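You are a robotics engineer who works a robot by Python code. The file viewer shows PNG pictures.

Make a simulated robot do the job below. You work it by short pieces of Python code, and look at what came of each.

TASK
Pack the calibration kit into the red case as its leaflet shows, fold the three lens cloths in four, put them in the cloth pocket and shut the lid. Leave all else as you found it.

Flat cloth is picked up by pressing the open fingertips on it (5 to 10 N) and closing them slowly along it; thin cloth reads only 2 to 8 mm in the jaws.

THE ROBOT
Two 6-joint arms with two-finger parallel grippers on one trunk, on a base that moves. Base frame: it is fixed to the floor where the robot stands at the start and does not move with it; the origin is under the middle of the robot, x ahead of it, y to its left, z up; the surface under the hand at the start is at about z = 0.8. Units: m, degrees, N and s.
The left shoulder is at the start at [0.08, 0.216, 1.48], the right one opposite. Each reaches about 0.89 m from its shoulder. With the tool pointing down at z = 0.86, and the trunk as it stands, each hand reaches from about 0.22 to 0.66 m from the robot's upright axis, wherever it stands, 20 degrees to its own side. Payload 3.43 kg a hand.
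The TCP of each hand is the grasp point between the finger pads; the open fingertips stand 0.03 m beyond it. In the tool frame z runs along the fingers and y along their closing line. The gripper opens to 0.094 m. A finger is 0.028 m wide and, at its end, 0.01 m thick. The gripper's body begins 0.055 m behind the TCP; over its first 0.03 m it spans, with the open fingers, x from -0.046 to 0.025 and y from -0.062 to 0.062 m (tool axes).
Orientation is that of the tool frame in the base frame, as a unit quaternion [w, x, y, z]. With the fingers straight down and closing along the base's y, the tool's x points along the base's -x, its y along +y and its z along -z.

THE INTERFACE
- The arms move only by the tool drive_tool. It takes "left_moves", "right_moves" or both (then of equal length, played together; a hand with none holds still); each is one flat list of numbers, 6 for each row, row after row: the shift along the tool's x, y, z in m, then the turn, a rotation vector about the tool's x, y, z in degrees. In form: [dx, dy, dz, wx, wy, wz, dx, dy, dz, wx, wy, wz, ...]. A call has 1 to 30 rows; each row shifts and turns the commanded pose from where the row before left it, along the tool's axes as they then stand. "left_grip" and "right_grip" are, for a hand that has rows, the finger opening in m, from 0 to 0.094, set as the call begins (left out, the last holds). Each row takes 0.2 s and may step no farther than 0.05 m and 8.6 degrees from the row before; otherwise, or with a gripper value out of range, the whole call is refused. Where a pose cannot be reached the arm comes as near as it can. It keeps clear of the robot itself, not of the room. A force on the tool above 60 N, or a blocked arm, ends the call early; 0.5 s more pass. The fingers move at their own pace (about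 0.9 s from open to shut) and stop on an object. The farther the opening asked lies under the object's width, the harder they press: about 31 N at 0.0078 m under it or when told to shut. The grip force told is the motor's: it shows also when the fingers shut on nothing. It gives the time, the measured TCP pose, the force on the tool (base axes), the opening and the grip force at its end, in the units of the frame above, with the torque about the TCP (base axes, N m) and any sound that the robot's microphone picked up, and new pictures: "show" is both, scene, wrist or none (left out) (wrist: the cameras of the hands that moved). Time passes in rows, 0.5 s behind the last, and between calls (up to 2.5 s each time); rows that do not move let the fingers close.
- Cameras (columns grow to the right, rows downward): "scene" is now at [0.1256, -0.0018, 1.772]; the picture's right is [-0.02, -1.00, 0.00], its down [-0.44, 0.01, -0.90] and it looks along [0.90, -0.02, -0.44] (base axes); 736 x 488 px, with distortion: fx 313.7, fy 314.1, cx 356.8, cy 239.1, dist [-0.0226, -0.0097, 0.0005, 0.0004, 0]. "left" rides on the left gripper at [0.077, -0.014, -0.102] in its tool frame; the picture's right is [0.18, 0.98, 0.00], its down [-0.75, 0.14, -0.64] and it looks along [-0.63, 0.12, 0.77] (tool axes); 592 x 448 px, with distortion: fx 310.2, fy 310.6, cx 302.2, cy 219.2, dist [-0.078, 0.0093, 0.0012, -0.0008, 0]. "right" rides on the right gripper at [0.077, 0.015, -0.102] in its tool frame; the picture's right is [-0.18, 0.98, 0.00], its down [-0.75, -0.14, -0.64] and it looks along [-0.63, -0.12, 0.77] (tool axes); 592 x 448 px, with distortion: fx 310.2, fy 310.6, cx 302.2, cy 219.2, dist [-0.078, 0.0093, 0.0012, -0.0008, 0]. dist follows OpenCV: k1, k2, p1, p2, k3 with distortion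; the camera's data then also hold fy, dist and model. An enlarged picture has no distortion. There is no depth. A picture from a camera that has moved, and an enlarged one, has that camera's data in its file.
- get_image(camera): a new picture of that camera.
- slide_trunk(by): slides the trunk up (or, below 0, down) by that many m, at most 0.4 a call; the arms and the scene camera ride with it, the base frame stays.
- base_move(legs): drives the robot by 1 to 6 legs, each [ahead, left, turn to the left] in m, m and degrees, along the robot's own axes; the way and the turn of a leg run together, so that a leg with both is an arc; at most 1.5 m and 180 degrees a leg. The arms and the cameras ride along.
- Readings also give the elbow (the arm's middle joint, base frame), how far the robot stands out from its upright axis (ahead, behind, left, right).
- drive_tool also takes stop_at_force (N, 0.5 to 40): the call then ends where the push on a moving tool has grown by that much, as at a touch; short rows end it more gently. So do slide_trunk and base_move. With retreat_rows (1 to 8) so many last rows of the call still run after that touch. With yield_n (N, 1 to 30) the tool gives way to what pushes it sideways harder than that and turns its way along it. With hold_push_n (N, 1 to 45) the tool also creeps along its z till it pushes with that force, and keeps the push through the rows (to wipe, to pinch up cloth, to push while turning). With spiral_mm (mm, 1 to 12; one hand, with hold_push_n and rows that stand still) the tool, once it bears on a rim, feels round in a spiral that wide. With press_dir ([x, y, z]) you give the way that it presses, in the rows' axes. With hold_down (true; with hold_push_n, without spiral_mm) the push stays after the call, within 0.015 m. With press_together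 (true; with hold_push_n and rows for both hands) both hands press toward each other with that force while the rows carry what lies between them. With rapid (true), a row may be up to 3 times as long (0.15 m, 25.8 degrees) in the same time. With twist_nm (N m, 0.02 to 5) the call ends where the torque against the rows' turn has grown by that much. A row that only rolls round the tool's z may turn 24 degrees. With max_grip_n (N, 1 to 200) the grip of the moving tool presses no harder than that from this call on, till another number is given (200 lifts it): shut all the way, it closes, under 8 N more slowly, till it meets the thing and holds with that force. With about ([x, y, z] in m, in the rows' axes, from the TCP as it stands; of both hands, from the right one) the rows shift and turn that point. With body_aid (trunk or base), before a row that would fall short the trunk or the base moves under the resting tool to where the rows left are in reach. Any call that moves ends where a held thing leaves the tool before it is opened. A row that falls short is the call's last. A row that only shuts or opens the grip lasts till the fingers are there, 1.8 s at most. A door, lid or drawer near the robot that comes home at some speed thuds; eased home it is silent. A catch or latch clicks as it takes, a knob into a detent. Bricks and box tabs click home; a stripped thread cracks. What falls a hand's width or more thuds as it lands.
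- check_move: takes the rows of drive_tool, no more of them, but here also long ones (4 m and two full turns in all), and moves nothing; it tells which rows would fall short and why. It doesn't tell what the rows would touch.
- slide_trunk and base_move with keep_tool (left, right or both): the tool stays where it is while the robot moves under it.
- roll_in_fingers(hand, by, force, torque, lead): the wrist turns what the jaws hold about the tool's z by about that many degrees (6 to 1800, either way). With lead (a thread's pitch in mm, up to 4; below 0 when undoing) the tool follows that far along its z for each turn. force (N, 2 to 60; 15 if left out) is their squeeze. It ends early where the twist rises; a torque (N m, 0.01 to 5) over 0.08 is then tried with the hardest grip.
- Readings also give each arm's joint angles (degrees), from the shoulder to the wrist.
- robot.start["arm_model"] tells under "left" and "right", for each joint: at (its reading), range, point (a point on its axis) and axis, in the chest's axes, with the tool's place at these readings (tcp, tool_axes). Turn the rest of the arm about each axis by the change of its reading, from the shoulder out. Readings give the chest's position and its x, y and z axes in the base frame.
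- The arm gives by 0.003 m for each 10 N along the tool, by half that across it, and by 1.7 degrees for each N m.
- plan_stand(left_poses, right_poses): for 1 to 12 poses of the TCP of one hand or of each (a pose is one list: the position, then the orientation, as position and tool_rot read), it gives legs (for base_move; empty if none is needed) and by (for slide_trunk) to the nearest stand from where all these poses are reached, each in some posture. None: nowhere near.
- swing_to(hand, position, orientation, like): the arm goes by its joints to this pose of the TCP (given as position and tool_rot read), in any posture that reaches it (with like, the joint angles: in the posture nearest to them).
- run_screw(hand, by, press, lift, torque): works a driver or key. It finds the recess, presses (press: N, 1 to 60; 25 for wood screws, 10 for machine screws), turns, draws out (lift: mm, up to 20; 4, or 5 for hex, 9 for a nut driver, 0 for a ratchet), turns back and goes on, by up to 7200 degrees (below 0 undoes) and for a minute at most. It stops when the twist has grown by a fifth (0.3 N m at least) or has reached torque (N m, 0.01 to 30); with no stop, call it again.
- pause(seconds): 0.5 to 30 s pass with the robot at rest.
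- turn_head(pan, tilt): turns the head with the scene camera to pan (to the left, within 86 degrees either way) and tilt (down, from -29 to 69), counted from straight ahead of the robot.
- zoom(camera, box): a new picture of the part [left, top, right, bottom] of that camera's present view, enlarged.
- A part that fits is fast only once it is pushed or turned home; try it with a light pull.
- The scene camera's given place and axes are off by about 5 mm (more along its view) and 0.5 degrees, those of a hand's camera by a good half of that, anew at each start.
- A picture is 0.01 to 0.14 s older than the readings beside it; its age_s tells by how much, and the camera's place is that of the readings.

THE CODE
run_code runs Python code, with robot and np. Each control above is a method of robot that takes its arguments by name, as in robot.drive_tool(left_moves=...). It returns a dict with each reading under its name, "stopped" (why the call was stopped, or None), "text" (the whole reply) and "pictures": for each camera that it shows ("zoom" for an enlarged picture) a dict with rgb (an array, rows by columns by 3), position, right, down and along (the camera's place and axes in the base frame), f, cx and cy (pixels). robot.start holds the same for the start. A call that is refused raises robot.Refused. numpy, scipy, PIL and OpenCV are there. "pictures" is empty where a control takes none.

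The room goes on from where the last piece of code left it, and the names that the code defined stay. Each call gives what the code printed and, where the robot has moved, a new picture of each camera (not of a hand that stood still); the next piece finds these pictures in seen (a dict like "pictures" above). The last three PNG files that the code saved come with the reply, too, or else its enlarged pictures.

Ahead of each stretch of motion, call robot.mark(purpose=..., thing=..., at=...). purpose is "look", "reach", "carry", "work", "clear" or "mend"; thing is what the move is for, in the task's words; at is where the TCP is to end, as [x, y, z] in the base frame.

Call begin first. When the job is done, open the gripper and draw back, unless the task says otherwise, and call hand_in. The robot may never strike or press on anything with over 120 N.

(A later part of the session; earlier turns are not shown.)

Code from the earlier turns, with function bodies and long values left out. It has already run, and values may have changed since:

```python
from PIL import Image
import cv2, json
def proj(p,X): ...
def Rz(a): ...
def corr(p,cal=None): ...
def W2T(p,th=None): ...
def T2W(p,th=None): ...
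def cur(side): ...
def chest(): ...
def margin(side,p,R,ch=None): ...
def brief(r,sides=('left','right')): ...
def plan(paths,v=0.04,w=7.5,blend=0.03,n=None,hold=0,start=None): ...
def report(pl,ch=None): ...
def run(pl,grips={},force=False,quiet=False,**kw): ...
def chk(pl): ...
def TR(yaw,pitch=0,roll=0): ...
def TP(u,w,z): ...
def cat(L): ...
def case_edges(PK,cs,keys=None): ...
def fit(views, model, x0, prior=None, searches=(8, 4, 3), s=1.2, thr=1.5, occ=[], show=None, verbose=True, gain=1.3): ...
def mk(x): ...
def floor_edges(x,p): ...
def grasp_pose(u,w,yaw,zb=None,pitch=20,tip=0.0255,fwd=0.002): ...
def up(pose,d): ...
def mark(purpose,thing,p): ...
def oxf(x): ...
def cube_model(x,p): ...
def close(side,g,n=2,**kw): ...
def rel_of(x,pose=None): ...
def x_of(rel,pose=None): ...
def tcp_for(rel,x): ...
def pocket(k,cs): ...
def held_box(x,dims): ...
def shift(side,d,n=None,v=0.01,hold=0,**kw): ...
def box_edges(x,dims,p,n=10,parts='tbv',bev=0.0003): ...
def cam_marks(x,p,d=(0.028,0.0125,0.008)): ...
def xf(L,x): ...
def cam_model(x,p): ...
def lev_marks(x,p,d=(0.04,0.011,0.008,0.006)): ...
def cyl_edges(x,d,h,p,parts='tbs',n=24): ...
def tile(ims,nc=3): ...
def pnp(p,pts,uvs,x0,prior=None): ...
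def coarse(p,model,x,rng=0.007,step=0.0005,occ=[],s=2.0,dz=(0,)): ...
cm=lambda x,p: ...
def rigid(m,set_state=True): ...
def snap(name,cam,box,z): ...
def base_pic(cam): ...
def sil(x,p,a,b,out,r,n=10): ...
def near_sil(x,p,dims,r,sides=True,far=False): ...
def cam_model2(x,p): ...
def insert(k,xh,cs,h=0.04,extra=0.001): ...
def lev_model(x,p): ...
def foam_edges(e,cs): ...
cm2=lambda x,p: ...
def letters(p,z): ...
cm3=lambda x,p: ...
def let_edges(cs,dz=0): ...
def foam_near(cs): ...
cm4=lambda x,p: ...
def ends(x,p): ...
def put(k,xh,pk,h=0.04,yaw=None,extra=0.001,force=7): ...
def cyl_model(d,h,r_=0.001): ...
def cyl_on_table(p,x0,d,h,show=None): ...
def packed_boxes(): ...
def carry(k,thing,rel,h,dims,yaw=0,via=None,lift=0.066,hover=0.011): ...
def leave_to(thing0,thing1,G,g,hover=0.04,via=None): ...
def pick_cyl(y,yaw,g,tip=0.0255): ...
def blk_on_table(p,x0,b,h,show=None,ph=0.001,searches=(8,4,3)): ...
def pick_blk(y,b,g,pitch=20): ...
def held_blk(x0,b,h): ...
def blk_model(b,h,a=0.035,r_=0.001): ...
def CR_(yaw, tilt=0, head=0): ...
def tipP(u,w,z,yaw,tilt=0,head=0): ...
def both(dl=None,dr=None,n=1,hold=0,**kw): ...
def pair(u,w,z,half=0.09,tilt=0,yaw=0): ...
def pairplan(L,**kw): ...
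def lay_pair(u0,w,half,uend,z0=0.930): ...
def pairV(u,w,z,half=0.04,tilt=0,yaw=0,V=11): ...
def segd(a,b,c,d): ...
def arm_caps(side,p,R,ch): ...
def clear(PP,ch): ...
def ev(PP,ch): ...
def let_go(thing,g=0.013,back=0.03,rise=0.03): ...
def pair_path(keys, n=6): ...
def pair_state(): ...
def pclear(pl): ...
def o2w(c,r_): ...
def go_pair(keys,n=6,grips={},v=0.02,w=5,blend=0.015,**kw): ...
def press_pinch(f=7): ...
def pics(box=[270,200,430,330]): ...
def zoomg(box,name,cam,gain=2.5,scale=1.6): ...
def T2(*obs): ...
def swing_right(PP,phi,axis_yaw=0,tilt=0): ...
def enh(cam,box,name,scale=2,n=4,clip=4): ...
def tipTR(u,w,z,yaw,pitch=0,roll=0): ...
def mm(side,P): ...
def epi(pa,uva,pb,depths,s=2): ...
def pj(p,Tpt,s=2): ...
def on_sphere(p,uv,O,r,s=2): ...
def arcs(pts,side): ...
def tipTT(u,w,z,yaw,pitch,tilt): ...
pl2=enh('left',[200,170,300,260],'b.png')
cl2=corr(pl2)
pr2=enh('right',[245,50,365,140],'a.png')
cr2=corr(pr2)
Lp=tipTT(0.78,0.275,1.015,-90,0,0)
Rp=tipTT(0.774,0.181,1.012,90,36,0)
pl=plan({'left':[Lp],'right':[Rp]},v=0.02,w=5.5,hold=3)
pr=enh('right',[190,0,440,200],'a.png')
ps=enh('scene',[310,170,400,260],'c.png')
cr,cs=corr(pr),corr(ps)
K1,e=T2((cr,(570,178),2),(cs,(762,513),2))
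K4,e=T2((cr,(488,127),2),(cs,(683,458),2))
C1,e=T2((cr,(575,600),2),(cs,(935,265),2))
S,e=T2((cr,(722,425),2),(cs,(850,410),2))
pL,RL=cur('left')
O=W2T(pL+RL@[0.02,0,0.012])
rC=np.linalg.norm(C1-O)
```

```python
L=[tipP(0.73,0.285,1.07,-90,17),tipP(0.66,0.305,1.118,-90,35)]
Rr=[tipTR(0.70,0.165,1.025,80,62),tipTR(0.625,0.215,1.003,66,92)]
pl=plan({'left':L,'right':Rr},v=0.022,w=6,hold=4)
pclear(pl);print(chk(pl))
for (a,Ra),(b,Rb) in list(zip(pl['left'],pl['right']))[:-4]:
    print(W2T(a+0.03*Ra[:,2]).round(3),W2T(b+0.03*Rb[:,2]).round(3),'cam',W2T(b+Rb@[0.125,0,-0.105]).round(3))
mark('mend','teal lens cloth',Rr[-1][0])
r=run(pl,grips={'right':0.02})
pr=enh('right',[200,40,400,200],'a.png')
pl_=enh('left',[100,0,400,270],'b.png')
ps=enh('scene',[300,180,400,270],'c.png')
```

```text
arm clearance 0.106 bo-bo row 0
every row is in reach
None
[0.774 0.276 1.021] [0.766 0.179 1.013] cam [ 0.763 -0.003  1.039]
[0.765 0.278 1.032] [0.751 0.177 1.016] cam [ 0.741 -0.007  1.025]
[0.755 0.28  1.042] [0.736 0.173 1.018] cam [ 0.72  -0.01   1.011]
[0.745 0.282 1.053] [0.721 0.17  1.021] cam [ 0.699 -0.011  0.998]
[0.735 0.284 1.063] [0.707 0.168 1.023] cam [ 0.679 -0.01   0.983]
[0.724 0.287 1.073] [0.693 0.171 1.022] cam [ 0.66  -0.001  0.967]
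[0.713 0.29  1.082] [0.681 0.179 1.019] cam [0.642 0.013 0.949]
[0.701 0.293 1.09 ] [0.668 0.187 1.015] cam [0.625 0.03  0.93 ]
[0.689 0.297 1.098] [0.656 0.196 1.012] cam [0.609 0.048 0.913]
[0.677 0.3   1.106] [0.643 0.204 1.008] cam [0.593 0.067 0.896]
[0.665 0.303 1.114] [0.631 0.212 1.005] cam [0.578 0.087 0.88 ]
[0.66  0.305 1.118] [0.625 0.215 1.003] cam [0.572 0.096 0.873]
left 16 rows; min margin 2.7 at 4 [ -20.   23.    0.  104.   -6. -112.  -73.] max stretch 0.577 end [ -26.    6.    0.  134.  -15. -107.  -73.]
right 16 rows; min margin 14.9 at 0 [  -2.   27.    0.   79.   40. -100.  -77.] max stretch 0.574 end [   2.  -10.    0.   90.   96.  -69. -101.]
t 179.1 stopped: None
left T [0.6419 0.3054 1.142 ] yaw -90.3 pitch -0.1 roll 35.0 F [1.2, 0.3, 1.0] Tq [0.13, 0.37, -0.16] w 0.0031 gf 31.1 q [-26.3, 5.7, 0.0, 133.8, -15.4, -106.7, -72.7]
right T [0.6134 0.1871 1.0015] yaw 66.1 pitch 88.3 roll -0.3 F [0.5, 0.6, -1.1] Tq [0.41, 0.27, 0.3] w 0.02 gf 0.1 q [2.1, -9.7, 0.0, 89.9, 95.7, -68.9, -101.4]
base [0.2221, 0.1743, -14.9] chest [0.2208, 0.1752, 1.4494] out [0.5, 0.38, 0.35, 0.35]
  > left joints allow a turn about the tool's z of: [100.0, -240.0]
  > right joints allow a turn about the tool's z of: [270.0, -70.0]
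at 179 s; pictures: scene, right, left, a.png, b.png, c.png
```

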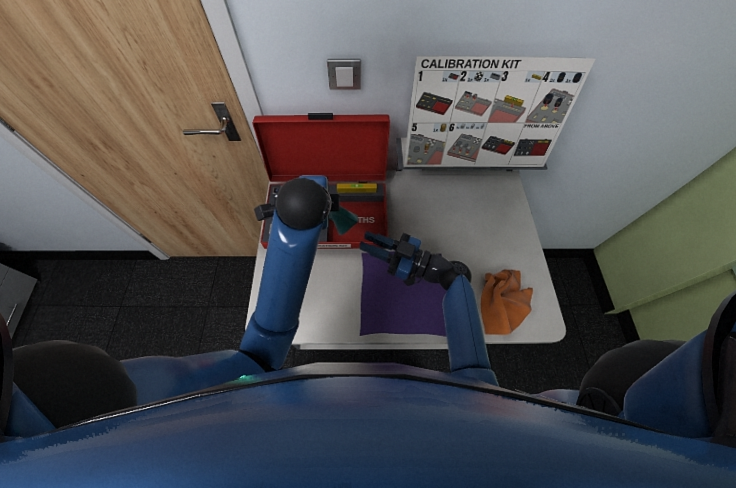

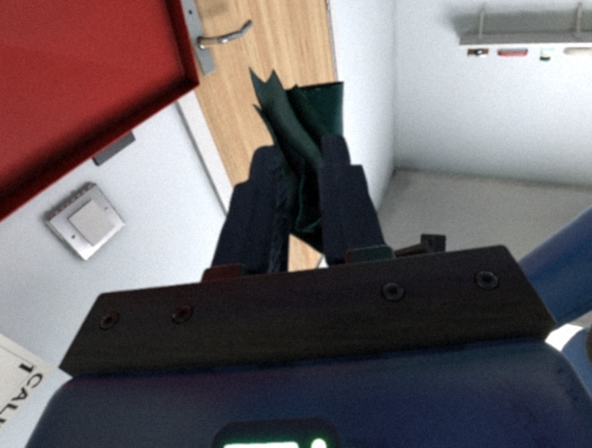

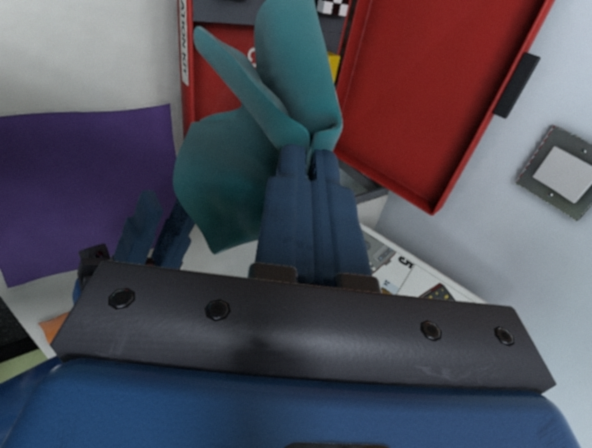

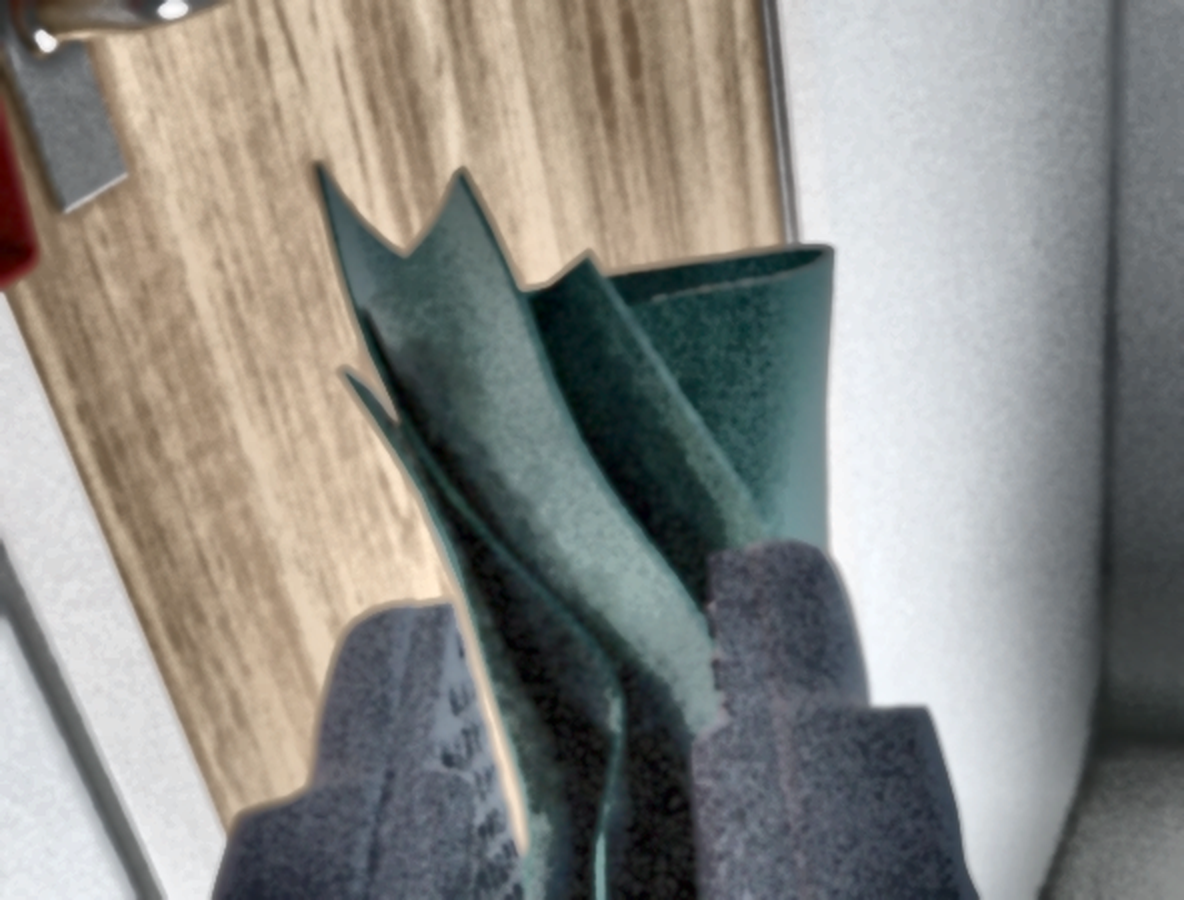

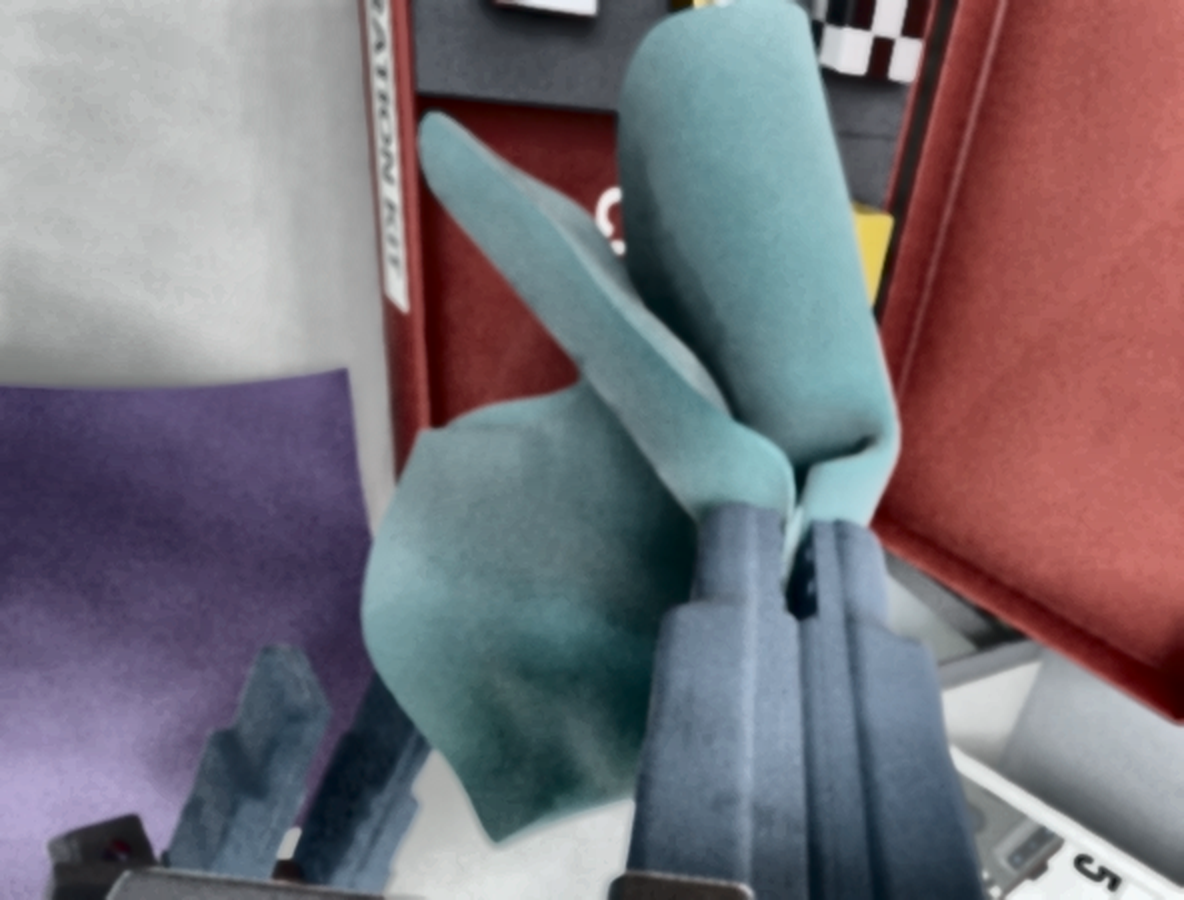

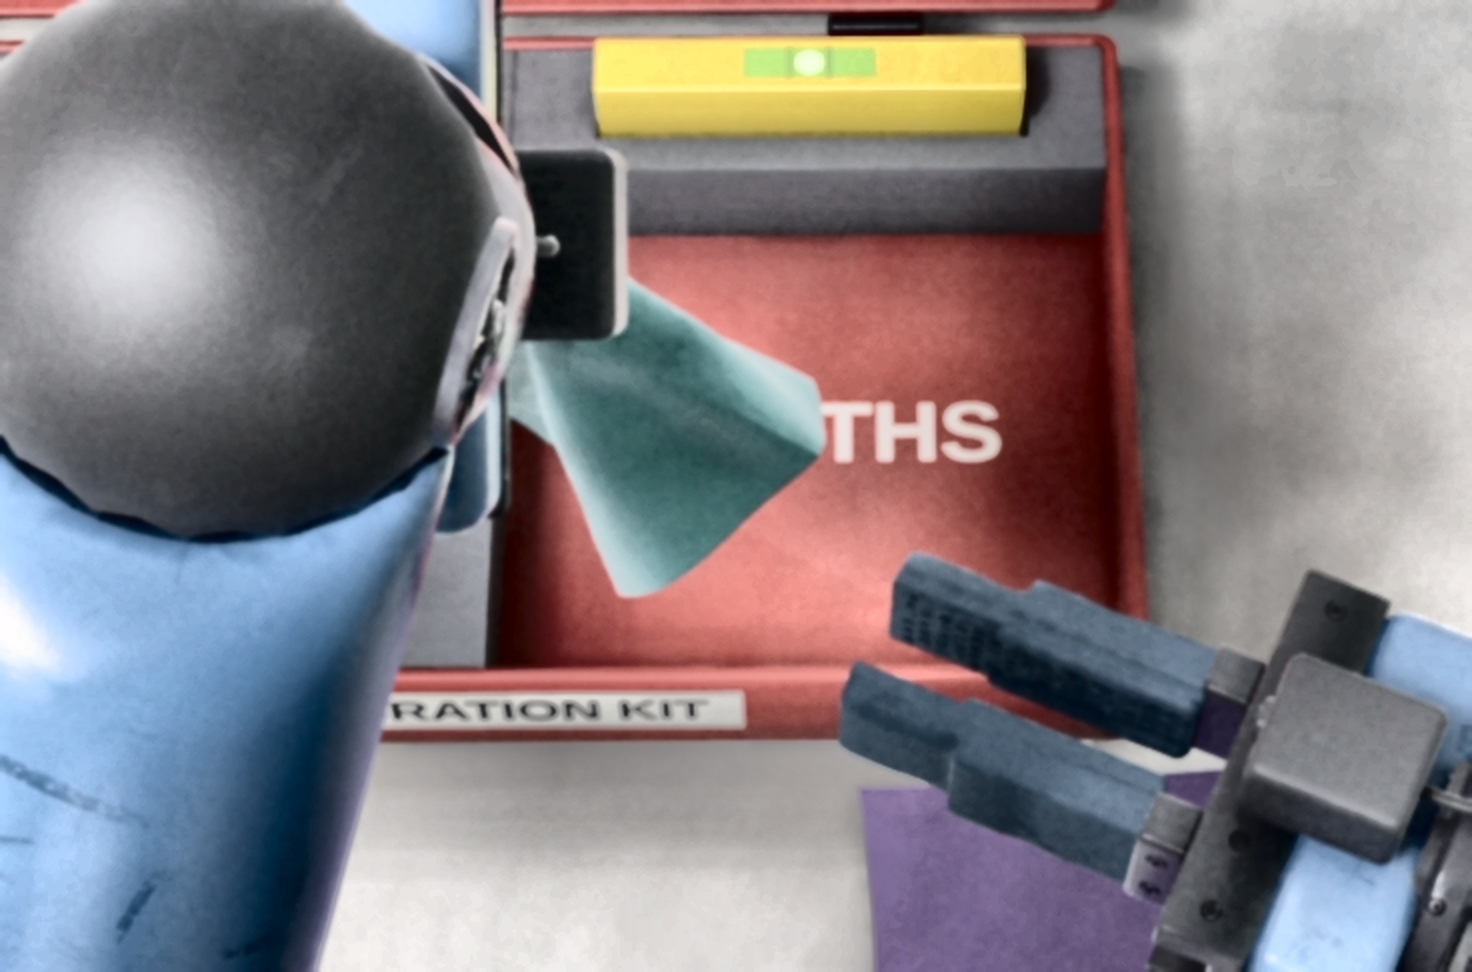

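```python
cr,cl,cs=corr(pr),corr(pl_),corr(ps)
K1,e=T2((cr,(588,252),2),(cl,(420,432),2));print('K1',K1,e,pj(cs,K1))
def match(pa,uva,pb,curve,s=2):
    # point of image a whose ray best meets a polyline in image b
    C=np.array(curve,float);best=None
    for a,b in zip(C[:-1],C[1:]):
        for t in np.linspace(0,1,21):
            X,e=T2((pa,uva,s),(pb,a+(b-a)*t,s))
            if best is None or e[0]<best[1]: best=(X,e[0],(a+(b-a)*t).round(0))
    return best
e2=[(420,432),(385,510),(365,580),(365,640),(400,710),(440,760),(497,843)]
e1=[(420,432),(460,415),(500,402),(550,395),(580,382)]
for uv in((650,345),(700,420),(770,520)): print('edge up',uv,match(cr,uv,cl,e2))
for uv in((560,278),(530,292)): print('edge in',uv,match(cr,uv,cl,e1))
print('S',T2((cl,(365,620),2),(cs,(635,597),2)))
print('C1',T2((cl,(497,843),2),(cs,(825,445),2)))
pR,RR=cur('right')
def inTool(X,side='right'):
    p,R=cur(side);return (R.T@(TP(*X)-p)).round(4)
print(inTool(K1))
for uv in((462,168),(318,162),(343,370)):
    print(uv,[x[0] for x in epi(cr,uv,cl,np.array([0.21,0.23,0.25]))])
print(np.linalg.norm(TP(*K1)-cr['position']))
```

```text
K1 [0.6498 0.2729 0.9822] [0. 0.] [625. 593.]
edge up (650, 345) (array([0.6437, 0.272 , 0.9922]), np.float64(0.0), array([410., 455.]))
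edge up (700, 420) (array([0.6382, 0.2705, 1.0002]), np.float64(0.0), array([399., 479.]))
edge up (770, 520) (array([0.6313, 0.2706, 1.0125]), np.float64(0.0), array([387., 506.]))
edge in (560, 278) (array([0.6565, 0.2778, 0.9866]), np.float64(0.0), array([452., 418.]))
edge in (530, 292) (array([0.6626, 0.281 , 0.9894]), np.float64(0.0), array([480., 408.]))
S (array([0.6145, 0.266 , 1.0468]), array([0.7, 0.7]))
C1 (array([0.6302, 0.2253, 1.0795]), array([1.5, 1.5]))
[0.0222 0.0015 0.0926]
(462, 168) [[0.665, 0.276, 0.974], [0.675, 0.292, 0.979], [0.685, 0.309, 0.983]]
(318, 162) [[0.678, 0.268, 0.97], [0.69, 0.284, 0.974], [0.701, 0.3, 0.979]]
(343, 370) [[0.678, 0.261, 0.99], [0.689, 0.277, 0.997], [0.7, 0.292, 1.003]]
0.20276362366098033
at 179 s; pictures: none, as the robot has not moved
```

```python
def flapR(head,up_deg,lean):
    # fingers heading `head`, raised by up_deg, camera below; lean = roll about the fingers
    return TR(head,90+up_deg)@Rz(lean)
def fingers(p,R,g):
    out=[]
    for sg in(1,-1):
        pts=[[x,sg*(g/2+y),z] for x in(-0.014,0.014) for y in(0,0.01) for z in(0.03,0.0)]
        out.append(p+np.array(pts)@R.T)
    return out
def draw_f(pc,P,g,name,s=2,extra=[]):
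    im=cv2.resize((255*(pc['rgb']/255.)**0.6).astype(np.uint8),None,fx=s,fy=s,interpolation=cv2.INTER_CUBIC)
    for F in fingers(*P,g):
        uv=(proj(pc,F)+0.5)*s-0.5
        for i in range(8):
            for j in range(i):
                if bin(i^j).count('1')==1: cv2.line(im,tuple(int(v) for v in uv[i]),tuple(int(v) for v in uv[j]),(255,255,0),1,cv2.LINE_AA)
    for X in extra: cv2.drawMarker(im,tuple(int(v) for v in pj(pc,X,s)),(255,0,0),cv2.MARKER_CROSS,14,1)
    Image.fromarray(im).save(name)
e2v=T2W(np.array([-0.52,-0.065,0.85]));e1v=T2W(np.array([0.766,0.48,0.42]))
for h,l in((42,15),(42,-15),(50,20),(50,-20)):
    R=flapR(h,7,l);print(h,l,(R.T@e2v).round(2),(R.T@e1v).round(2))
```

```text
42 15 [-0.79  0.52 -0.32] [-0.34 -0.07  0.93]
42 -15 [-0.94  0.06 -0.32] [-0.26 -0.23  0.93]
50 20 [-0.71  0.64 -0.28] [-0.39 -0.15  0.9 ]
50 -20 [-0.96  0.03 -0.28] [-0.2  -0.37  0.9 ]
at 179 s; pictures: none, as the robot has not moved
```

```python
R=flapR(38,7,-16)
tip=TP(*K1)+R@np.array([-0.011,0,0.016])
G=(tip-0.03*R[:,2],R)
pre=(G[0]-0.042*R[:,2],R)
pl=plan({'right':[pre]},v=0.015,w=5,hold=2);pl['left']=[cur('left')]*len(pl['right']);pclear(pl);del pl['left']
print(W2T(pre[0]+R@[0.125,0,-0.105]))
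mark('mend','teal lens cloth',G[0])
r=run(pl,grips={'right':0.017})
pr2=enh('right',[220,60,400,200],'a.png');cr2=corr(pr2)
pl2=enh('left',[140,60,300,230],'b.png');cl2=corr(pl2)
draw_f(cr2,G,0.017,'c.png',extra=[K1])
```

```text
arm clearance 0.184 bo-bo row 7
[0.5538 0.158  0.8538]
right 10 rows; min margin -2.9 at 7 [ -28.  -17.    0.   89.  158.  -26. -175.] max stretch 0.536 end [ -28.  -17.    0.   89.  158.  -26. -175.]
Traceback (most recent call last):
  File "code106", line 9, in <module>
    r=run(pl,grips={'right':0.017})
  File "code13", line 84, in run
    if not report(pl) and not force: raise Exception('plan out of range')
                                     ^^^^^^^^^^^^^^^^^^^^^^^^^^^^^^^^^^^^
Exception: plan out of range
at 179 s; pictures: none, as the robot has not moved
```

```python
for h in(38,44,50):
    for u_ in(7,0,-6):
        row=[]
        for l in(-16,-10):
            R=flapR(h,u_,l);tip=TP(*K1)+R@np.array([-0.011,0,0.016]);G=(tip-0.03*R[:,2],R)
            m,d,q=margin('right',*G);m2,_,_=margin('right',G[0]-0.042*R[:,2],R)
            row.append((l,round(m),round(m2),q.round(0)[4:].tolist(),(R.T@e2v).round(2).tolist(),(R.T@e1v).round(2).tolist()))
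        print(h,u_,row)
```

```text
38 7 [(-16, -4, -3, [160.0, -24.0, -176.0], [-0.94, 0.01, -0.34], [-0.27, -0.17, 0.94]), (-10, 2, 4, [159.0, -24.0, -170.0], [-0.93, 0.11, -0.34], [-0.29, -0.15, 0.94])]
38 0 [(-16, 13, 14, [142.0, -13.0, -159.0], [-0.89, 0.02, -0.45], [-0.38, -0.21, 0.9]), (-10, 20, 21, [141.0, -14.0, -152.0], [-0.88, 0.12, -0.45], [-0.4, -0.16, 0.9])]
38 -6 [(-16, 50, 44, [93.0, -8.0, -110.0], [-0.84, 0.04, -0.54], [-0.47, -0.23, 0.85]), (-10, 50, 44, [93.0, -8.0, -104.0], [-0.83, 0.13, -0.54], [-0.49, -0.18, 0.85])]
44 7 [(-16, 16, 18, [139.0, -29.0, -156.0], [-0.95, 0.06, -0.31], [-0.25, -0.26, 0.93]), (-10, 22, 24, [138.0, -29.0, -150.0], [-0.94, 0.15, -0.31], [-0.27, -0.24, 0.93])]
44 0 [(-16, 36, 38, [118.0, -22.0, -136.0], [-0.9, 0.07, -0.42], [-0.35, -0.3, 0.88]), (-10, 43, 44, [118.0, -22.0, -129.0], [-0.89, 0.16, -0.42], [-0.38, -0.26, 0.88])]
44 -6 [(-16, 51, 45, [90.0, -19.0, -108.0], [-0.86, 0.08, -0.51], [-0.44, -0.32, 0.84]), (-10, 51, 45, [90.0, -19.0, -102.0], [-0.84, 0.17, -0.51], [-0.47, -0.27, 0.84])]
50 7 [(-16, 28, 30, [125.0, -37.0, -144.0], [-0.95, 0.1, -0.28], [-0.22, -0.35, 0.9]), (-10, 35, 37, [125.0, -37.0, -137.0], [-0.94, 0.2, -0.28], [-0.26, -0.33, 0.9])]
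50 0 [(-16, 46, 47, [108.0, -31.0, -126.0], [-0.92, 0.11, -0.38], [-0.33, -0.38, 0.86]), (-10, 52, 50, [108.0, -31.0, -120.0], [-0.9, 0.2, -0.38], [-0.37, -0.35, 0.86])]
50 -6 [(-16, 52, 47, [89.0, -29.0, -108.0], [-0.87, 0.12, -0.47], [-0.41, -0.41, 0.81]), (-10, 52, 47, [89.0, -29.0, -102.0], [-0.85, 0.21, -0.47], [-0.45, -0.36, 0.81])]
at 179 s; pictures: none, as the robot has not moved
```

```python
R=flapR(44,3,-16)
tip=TP(*K1)+R@np.array([-0.011,0,0.016])
G=(tip-0.03*R[:,2],R)
pre=(G[0]-0.042*R[:,2],R)
pl=plan({'right':[pre]},v=0.015,w=5,hold=2)
print(W2T(pre[0]+R@[0.125,0,-0.105]))
mark('mend','teal lens cloth',G[0])
r=run(pl,grips={'right':0.017})
pr2=enh('right',[220,60,400,200],'a.png');cr2=corr(pr2)
pl2=enh('left',[140,60,300,230],'b.png');cl2=corr(pl2)
draw_f(cr2,G,0.017,'c.png',extra=[K1])
```

```text
[0.5601 0.1426 0.8643]
right 9 rows; min margin 27.9 at 6 [ -22.  -17.    0.   93.  126.  -28. -144.] max stretch 0.532 end [ -22.  -17.    0.   93.  126.  -28. -144.]
t 181.1 stopped: None
right T [0.6069 0.237  0.9896] yaw 42.9 pitch 73.5 roll -16.2 F [0.7, -0.1, -1.9] Tq [0.5, 0.16, 0.35] w 0.0169 gf 0.1 q [-22.0, -17.2, 0.0, 92.9, 127.3, -27.9, -145.7]
base [0.2221, 0.1743, -14.9] chest [0.221, 0.1751, 1.4494] out [0.5, 0.38, 0.35, 0.35]
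  > right joints allow a turn about the tool's z of: [310.0, -20.0]
at 181 s; pictures: scene, right, a.png, b.png, c.png
```

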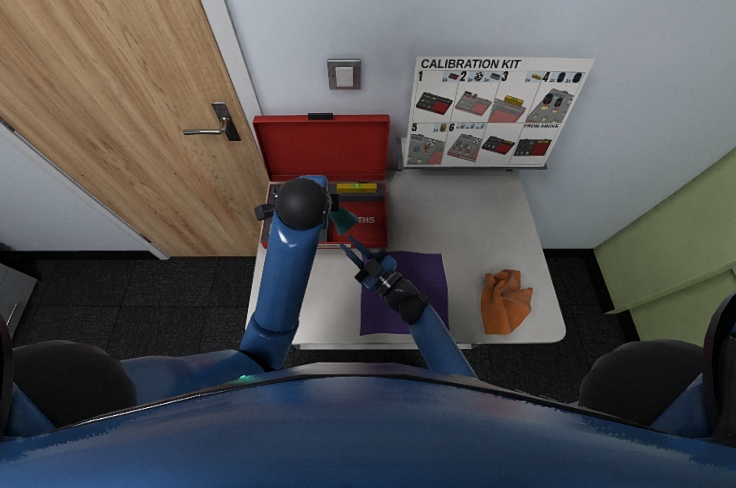

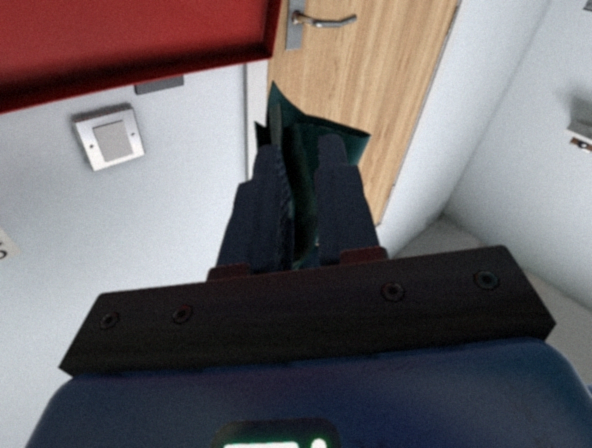

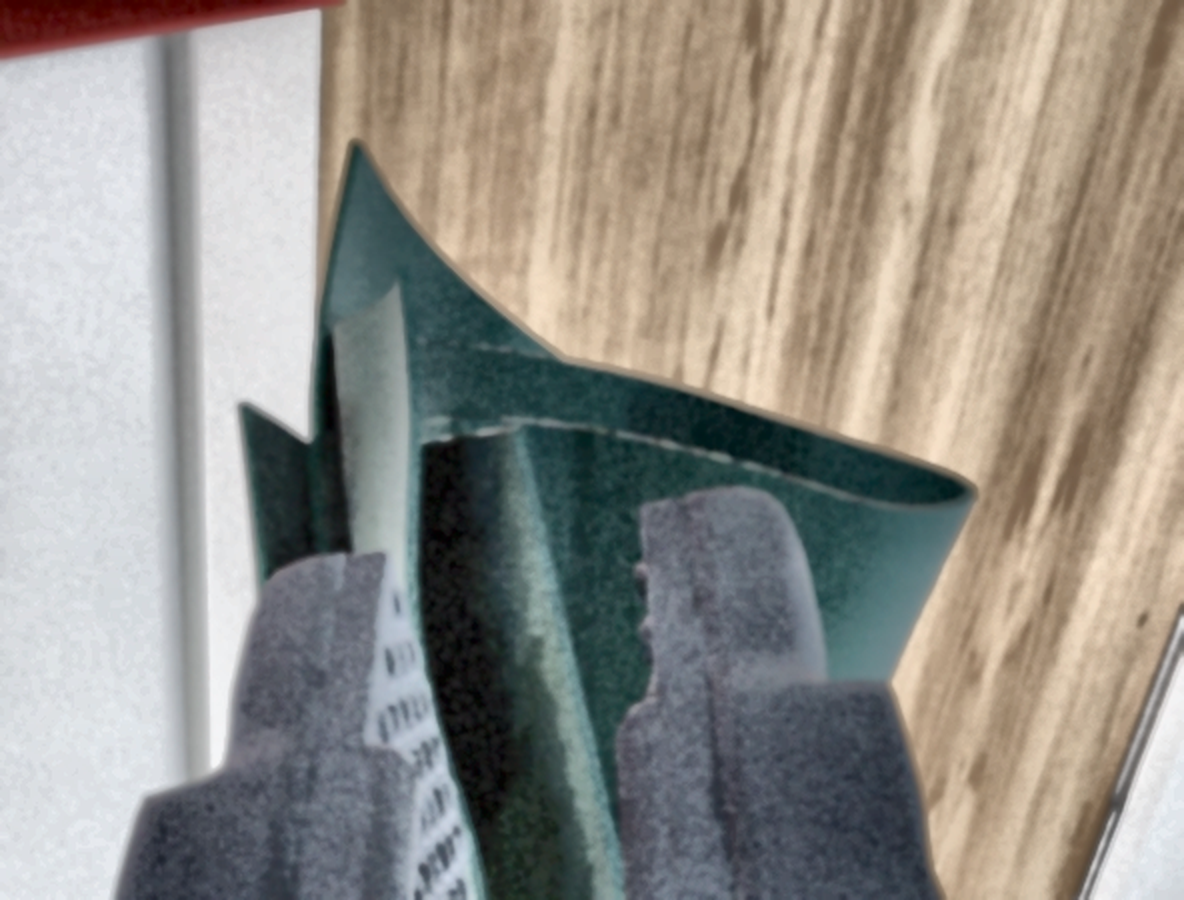

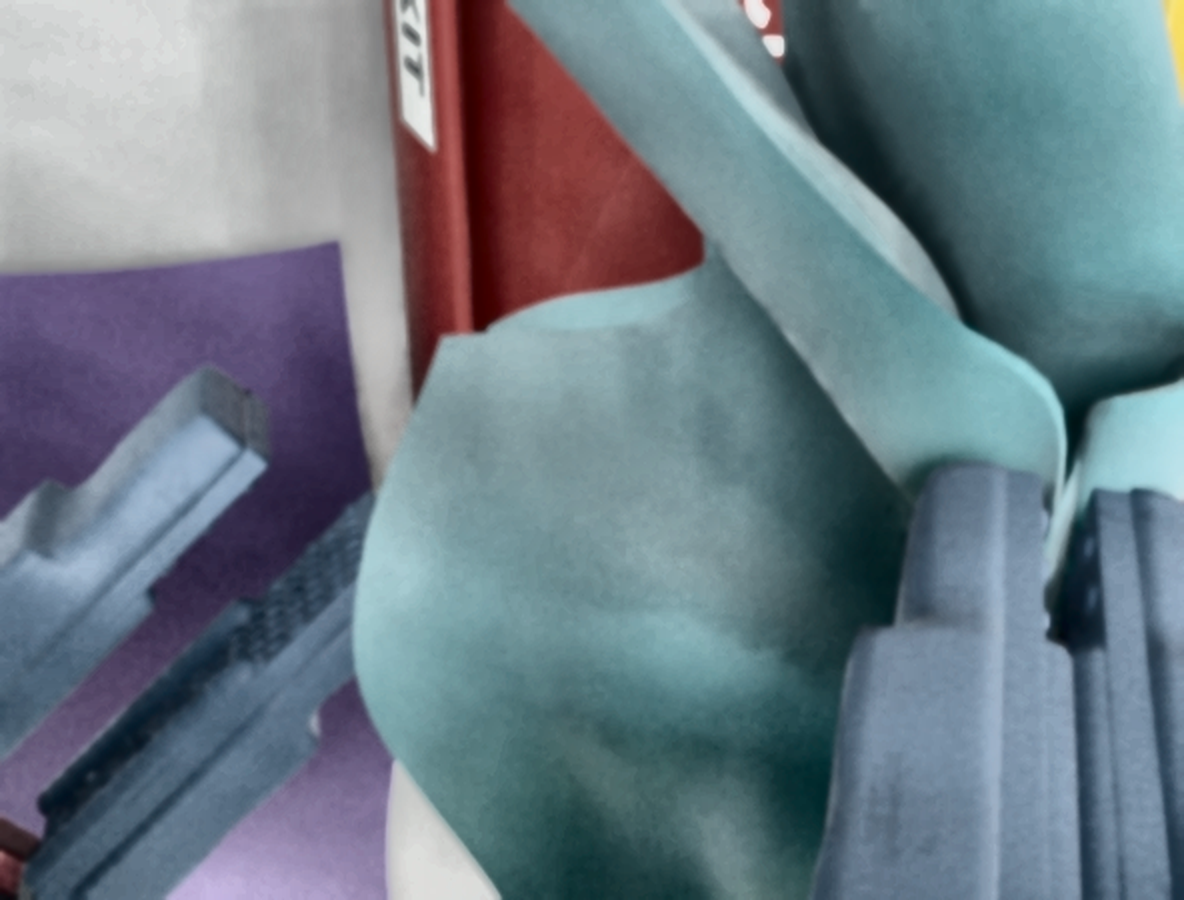

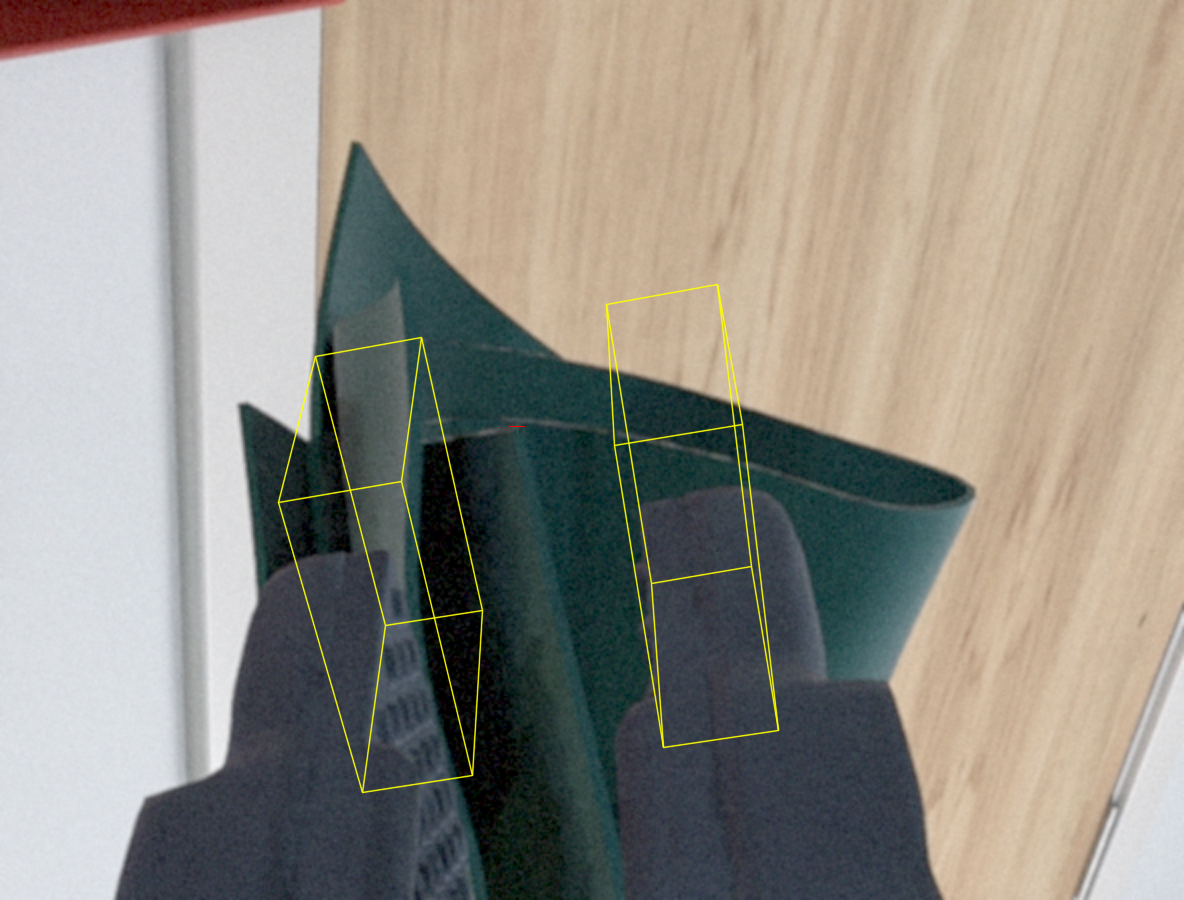

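```python
def inG(X,G): return (G[1].T@(TP(*X)-G[0])).round(4)
K1b,e=T2((cr2,(517,428),2),(cl2,(440,338),2),(cr,(588,252),2));print(K1b,e,inG(K1b,G))
for nm,a,b in(('K4',(400,285),(462,168)),('K3',(356,142),(318,162)),('K2',(241,403),(343,370))):
    X,e=T2((cr2,a,2),(cr,b,2));print(nm,X,e,inG(X,G))
e1=[(440,338),(485,333),(540,335),(600,330),(650,315),(690,285)]
for uv in((480,433),(450,438),(425,443)):
    m=match(cr2,uv,cl2,e1);print(uv,m,inG(m[0],G))
for uv in((560,278),(530,292)):
    m=match(cr,uv,cr2,[(517,428),(425,443)]);print(uv,m,inG(m[0],G))
for uv in((500,255),(545,360),(585,455)):
    m=match(cr,uv,cr2,[(400,285),(412,400),(418,600),(470,830)]);print('K4 edge',uv,m,inG(m[0],G))
```

```text
[0.649  0.2729 0.9816] [0.7 1.4 0.8] [0.0113 0.0007 0.0134]
K4 [0.6593 0.2669 0.9715] [0.7 0.7] [ 0.0244 -0.0075  0.016 ]
K3 [0.6958 0.2928 0.9768] [0. 0.] [ 0.0233 -0.0149  0.0605]
K2 [0.684  0.2696 0.9937] [0. 0.] [ 0.0083 -0.028   0.0368]
(480, 433) (array([0.6577, 0.2763, 0.9871]), np.float64(0.0), array([515., 334.])) [ 0.0075 -0.0042  0.0222]
(450, 438) (array([0.6624, 0.2771, 0.9899]), np.float64(0.0), array([552., 334.])) [ 0.0058 -0.0075  0.0263]
(425, 443) (array([0.6673, 0.2785, 0.993 ]), np.float64(0.0), array([591., 331.])) [ 0.0037 -0.0105  0.031 ]
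(560, 278) (array([0.656 , 0.2769, 0.9864]), np.float64(0.0), array([499., 431.])) [ 0.0077 -0.0024  0.0214]
(530, 292) (array([0.6545, 0.2667, 0.984 ]), np.float64(0.0), array([425., 443.])) [ 0.0113 -0.0079  0.0131]
K4 edge (500, 255) (array([0.6578, 0.2677, 0.9803]), np.float64(0.0), array([410., 383.])) [ 0.0155 -0.0084  0.016 ]
K4 edge (545, 360) (array([0.654 , 0.2659, 0.9911]), np.float64(0.2), array([416., 520.])) [ 0.0046 -0.0101  0.0126]
K4 edge (585, 455) (array([0.6512, 0.2658, 1.0023]), np.float64(0.1), array([428., 646.])) [-0.0068 -0.0115  0.0111]
at 181 s; pictures: none, as the robot has not moved
```

```python
G2=(G[0]+G[1]@np.array([-0.002,0.003,0.002]),G[1])
mid=(G2[0]-0.028*G[1][:,2],G[1])
pl=plan({'right':[mid,G2]},v=0.012,w=5,blend=0.005,hold=1)
mark('mend','teal lens cloth',G2[0])
r=run(pl,quiet=True)
pr3=enh('right',[220,80,400,220],'a.png')
r=close('right',0.0,n=3);brief(r,['right'])
pr4=enh('right',[220,80,400,220],'b.png')
pl3=enh('left',[140,60,300,230],'c.png')
```

```text
right 6 rows; min margin 25.1 at 4 [ -26.  -11.    0.   89.  129.  -24. -147.] max stretch 0.538 end [ -26.  -11.    0.   89.  129.  -24. -147.]
t 184.1 stopped: None
right T [0.6365 0.2682 0.9929] yaw 43.5 pitch 73.9 roll -15.9 F [0.7, 0.2, -1.7] Tq [0.43, 0.19, 0.46] w 0.0018 gf 30.9 q [-25.5, -11.4, 0.0, 89.0, 128.0, -24.2, -145.5]
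base [0.2221, 0.1743, -14.9] chest [0.221, 0.1752, 1.4494] out [0.5, 0.38, 0.35, 0.35]
  > right joints allow a turn about the tool's z of: [320.0, -20.0]
at 184 s; pictures: scene, right, a.png, b.png, c.png
```

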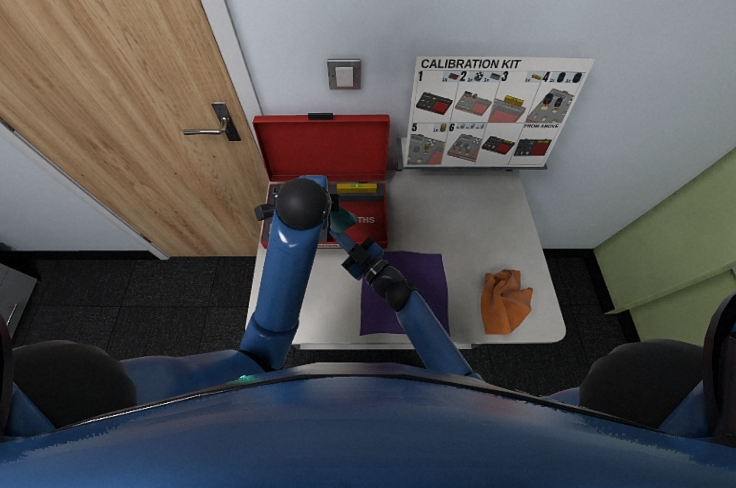

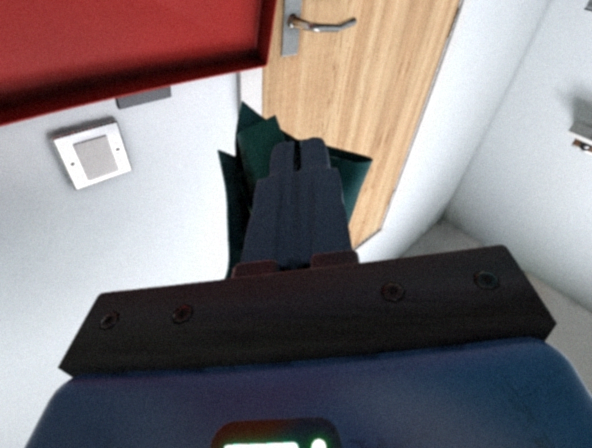

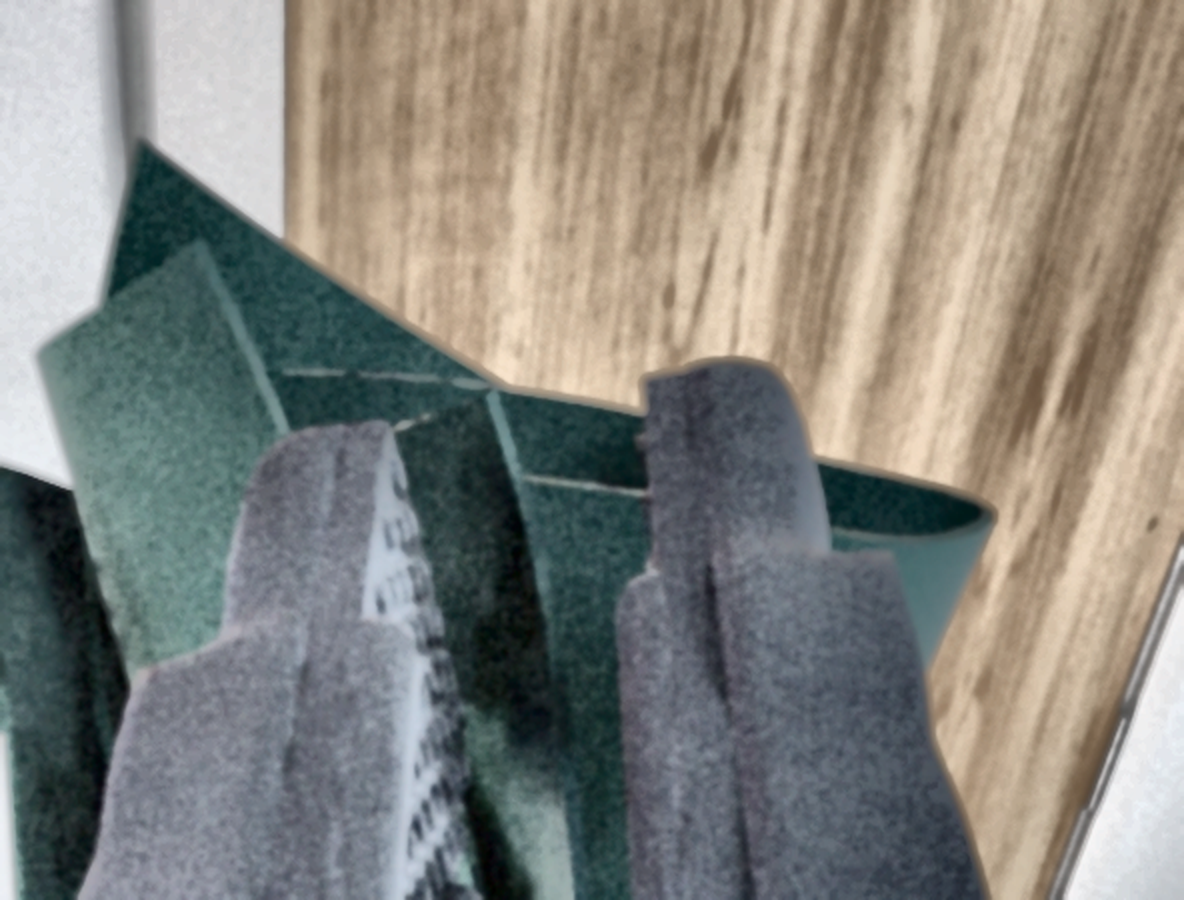

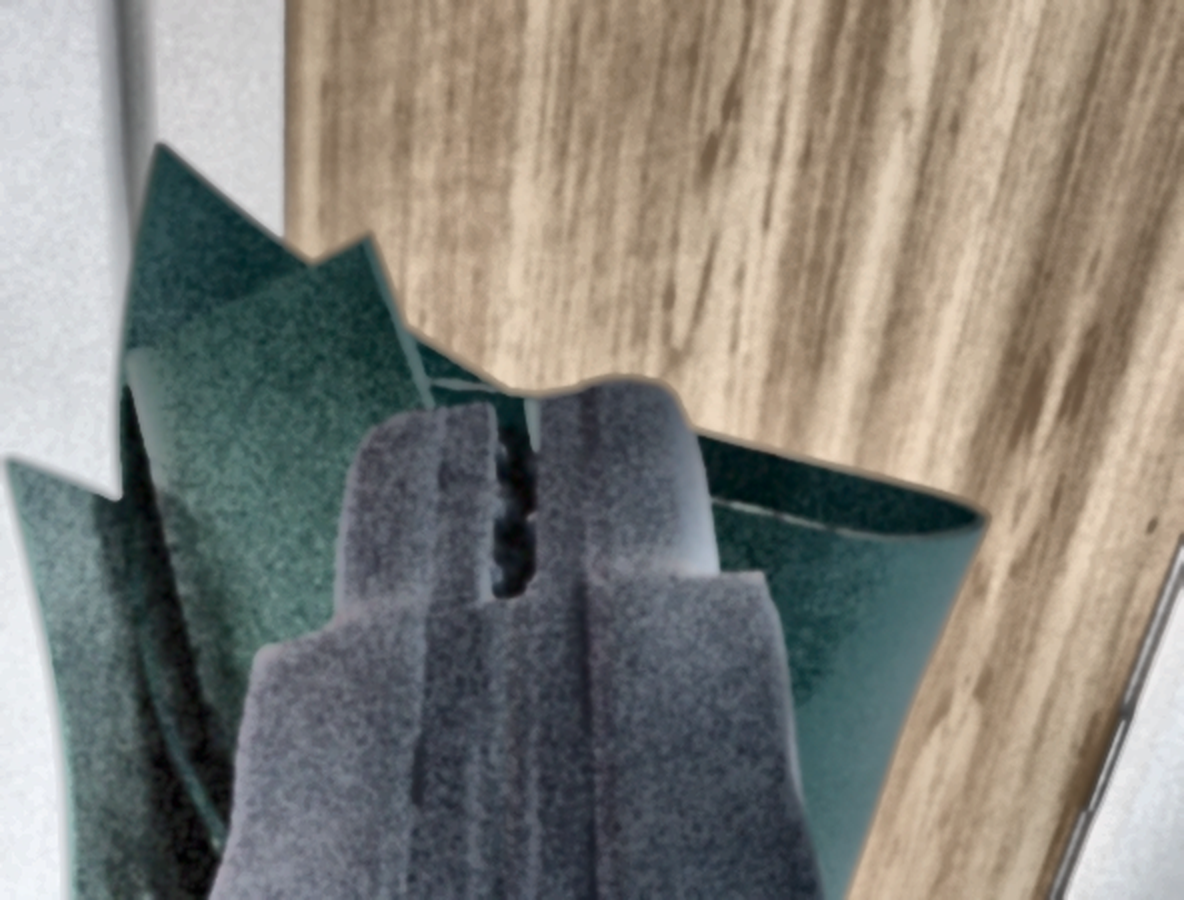

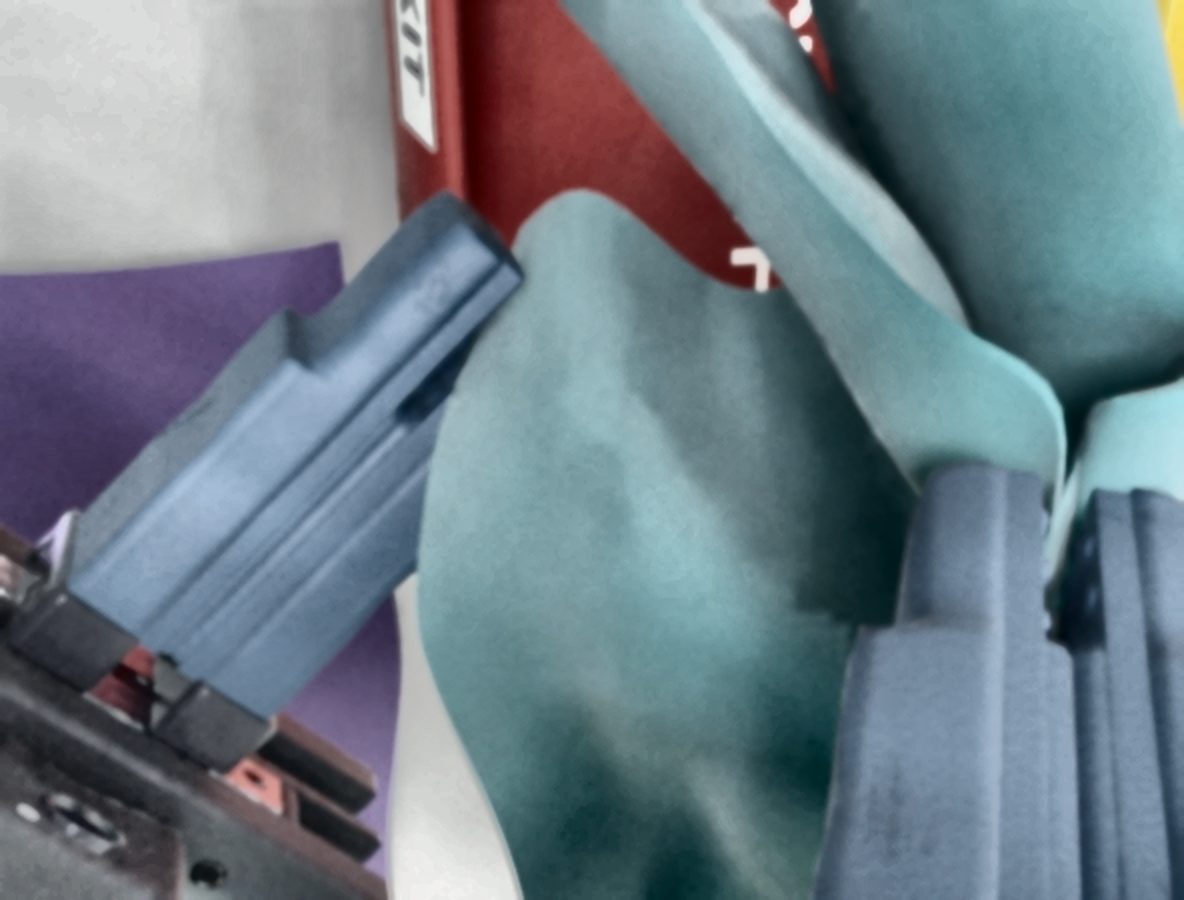

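```python
Rr=[tipTR(0.63,0.262,1.07,52,80),tipTR(0.60,0.295,1.21,62,62)]
L=[tipTT(0.64,0.36,1.115,-90,22,32),tipTR(0.60,0.385,1.10,-65,62)]
pl=plan({'left':L,'right':Rr},v=0.02,w=6,hold=0)
pclear(pl);report(pl);print(chk(pl))
for (a,Ra),(b,Rb) in list(zip(pl['left'],pl['right'])):
    print(W2T(a+0.03*Ra[:,2]).round(3),W2T(b+0.03*Rb[:,2]).round(3),round(np.linalg.norm(a+Ra@[0.02,0,0.012]-b-Rb@[0.014,0,0.03]),3),round(clear(((a,Ra),(b,Rb)),chest())[0],3))
```

```text
arm clearance 0.153 bo-bo row 1
left 14 rows; min margin 8.4 at 3 [  -2.    0.    0.  139.   19. -105.  -83.] max stretch 0.380 end [  27.   -6.    0.  125.   66. -105.  -64.]
right 14 rows; min margin 6.5 at 13 [-22.   2.   0. 140.  35. -88. -23.] max stretch 0.524 end [-22.   2.   0. 140.  35. -88. -23.]
every row is in reach
None
[0.657 0.313 1.117] [0.655 0.286 1.003] 0.15 0.156
[0.652 0.327 1.116] [0.649 0.28  1.018] 0.142 0.153
[0.647 0.34  1.115] [0.644 0.275 1.034] 0.14 0.156
[0.642 0.353 1.115] [0.638 0.269 1.05 ] 0.141 0.164
[0.637 0.361 1.113] [0.632 0.266 1.066] 0.14 0.17
[0.632 0.364 1.111] [0.628 0.266 1.083] 0.135 0.168
[0.628 0.367 1.109] [0.624 0.269 1.1  ] 0.129 0.166
[0.623 0.369 1.108] [0.62  0.274 1.117] 0.125 0.165
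[0.619 0.372 1.106] [0.616 0.278 1.134] 0.125 0.167
[0.614 0.375 1.104] [0.613 0.282 1.151] 0.128 0.171
[0.61  0.378 1.103] [0.609 0.286 1.168] 0.135 0.177
[0.606 0.38  1.102] [0.605 0.289 1.185] 0.143 0.186
[0.602 0.384 1.101] [0.602 0.293 1.202] 0.154 0.197
[0.6   0.385 1.1  ] [0.6   0.295 1.21 ] 0.16 0.203
at 184 s; pictures: scene
```

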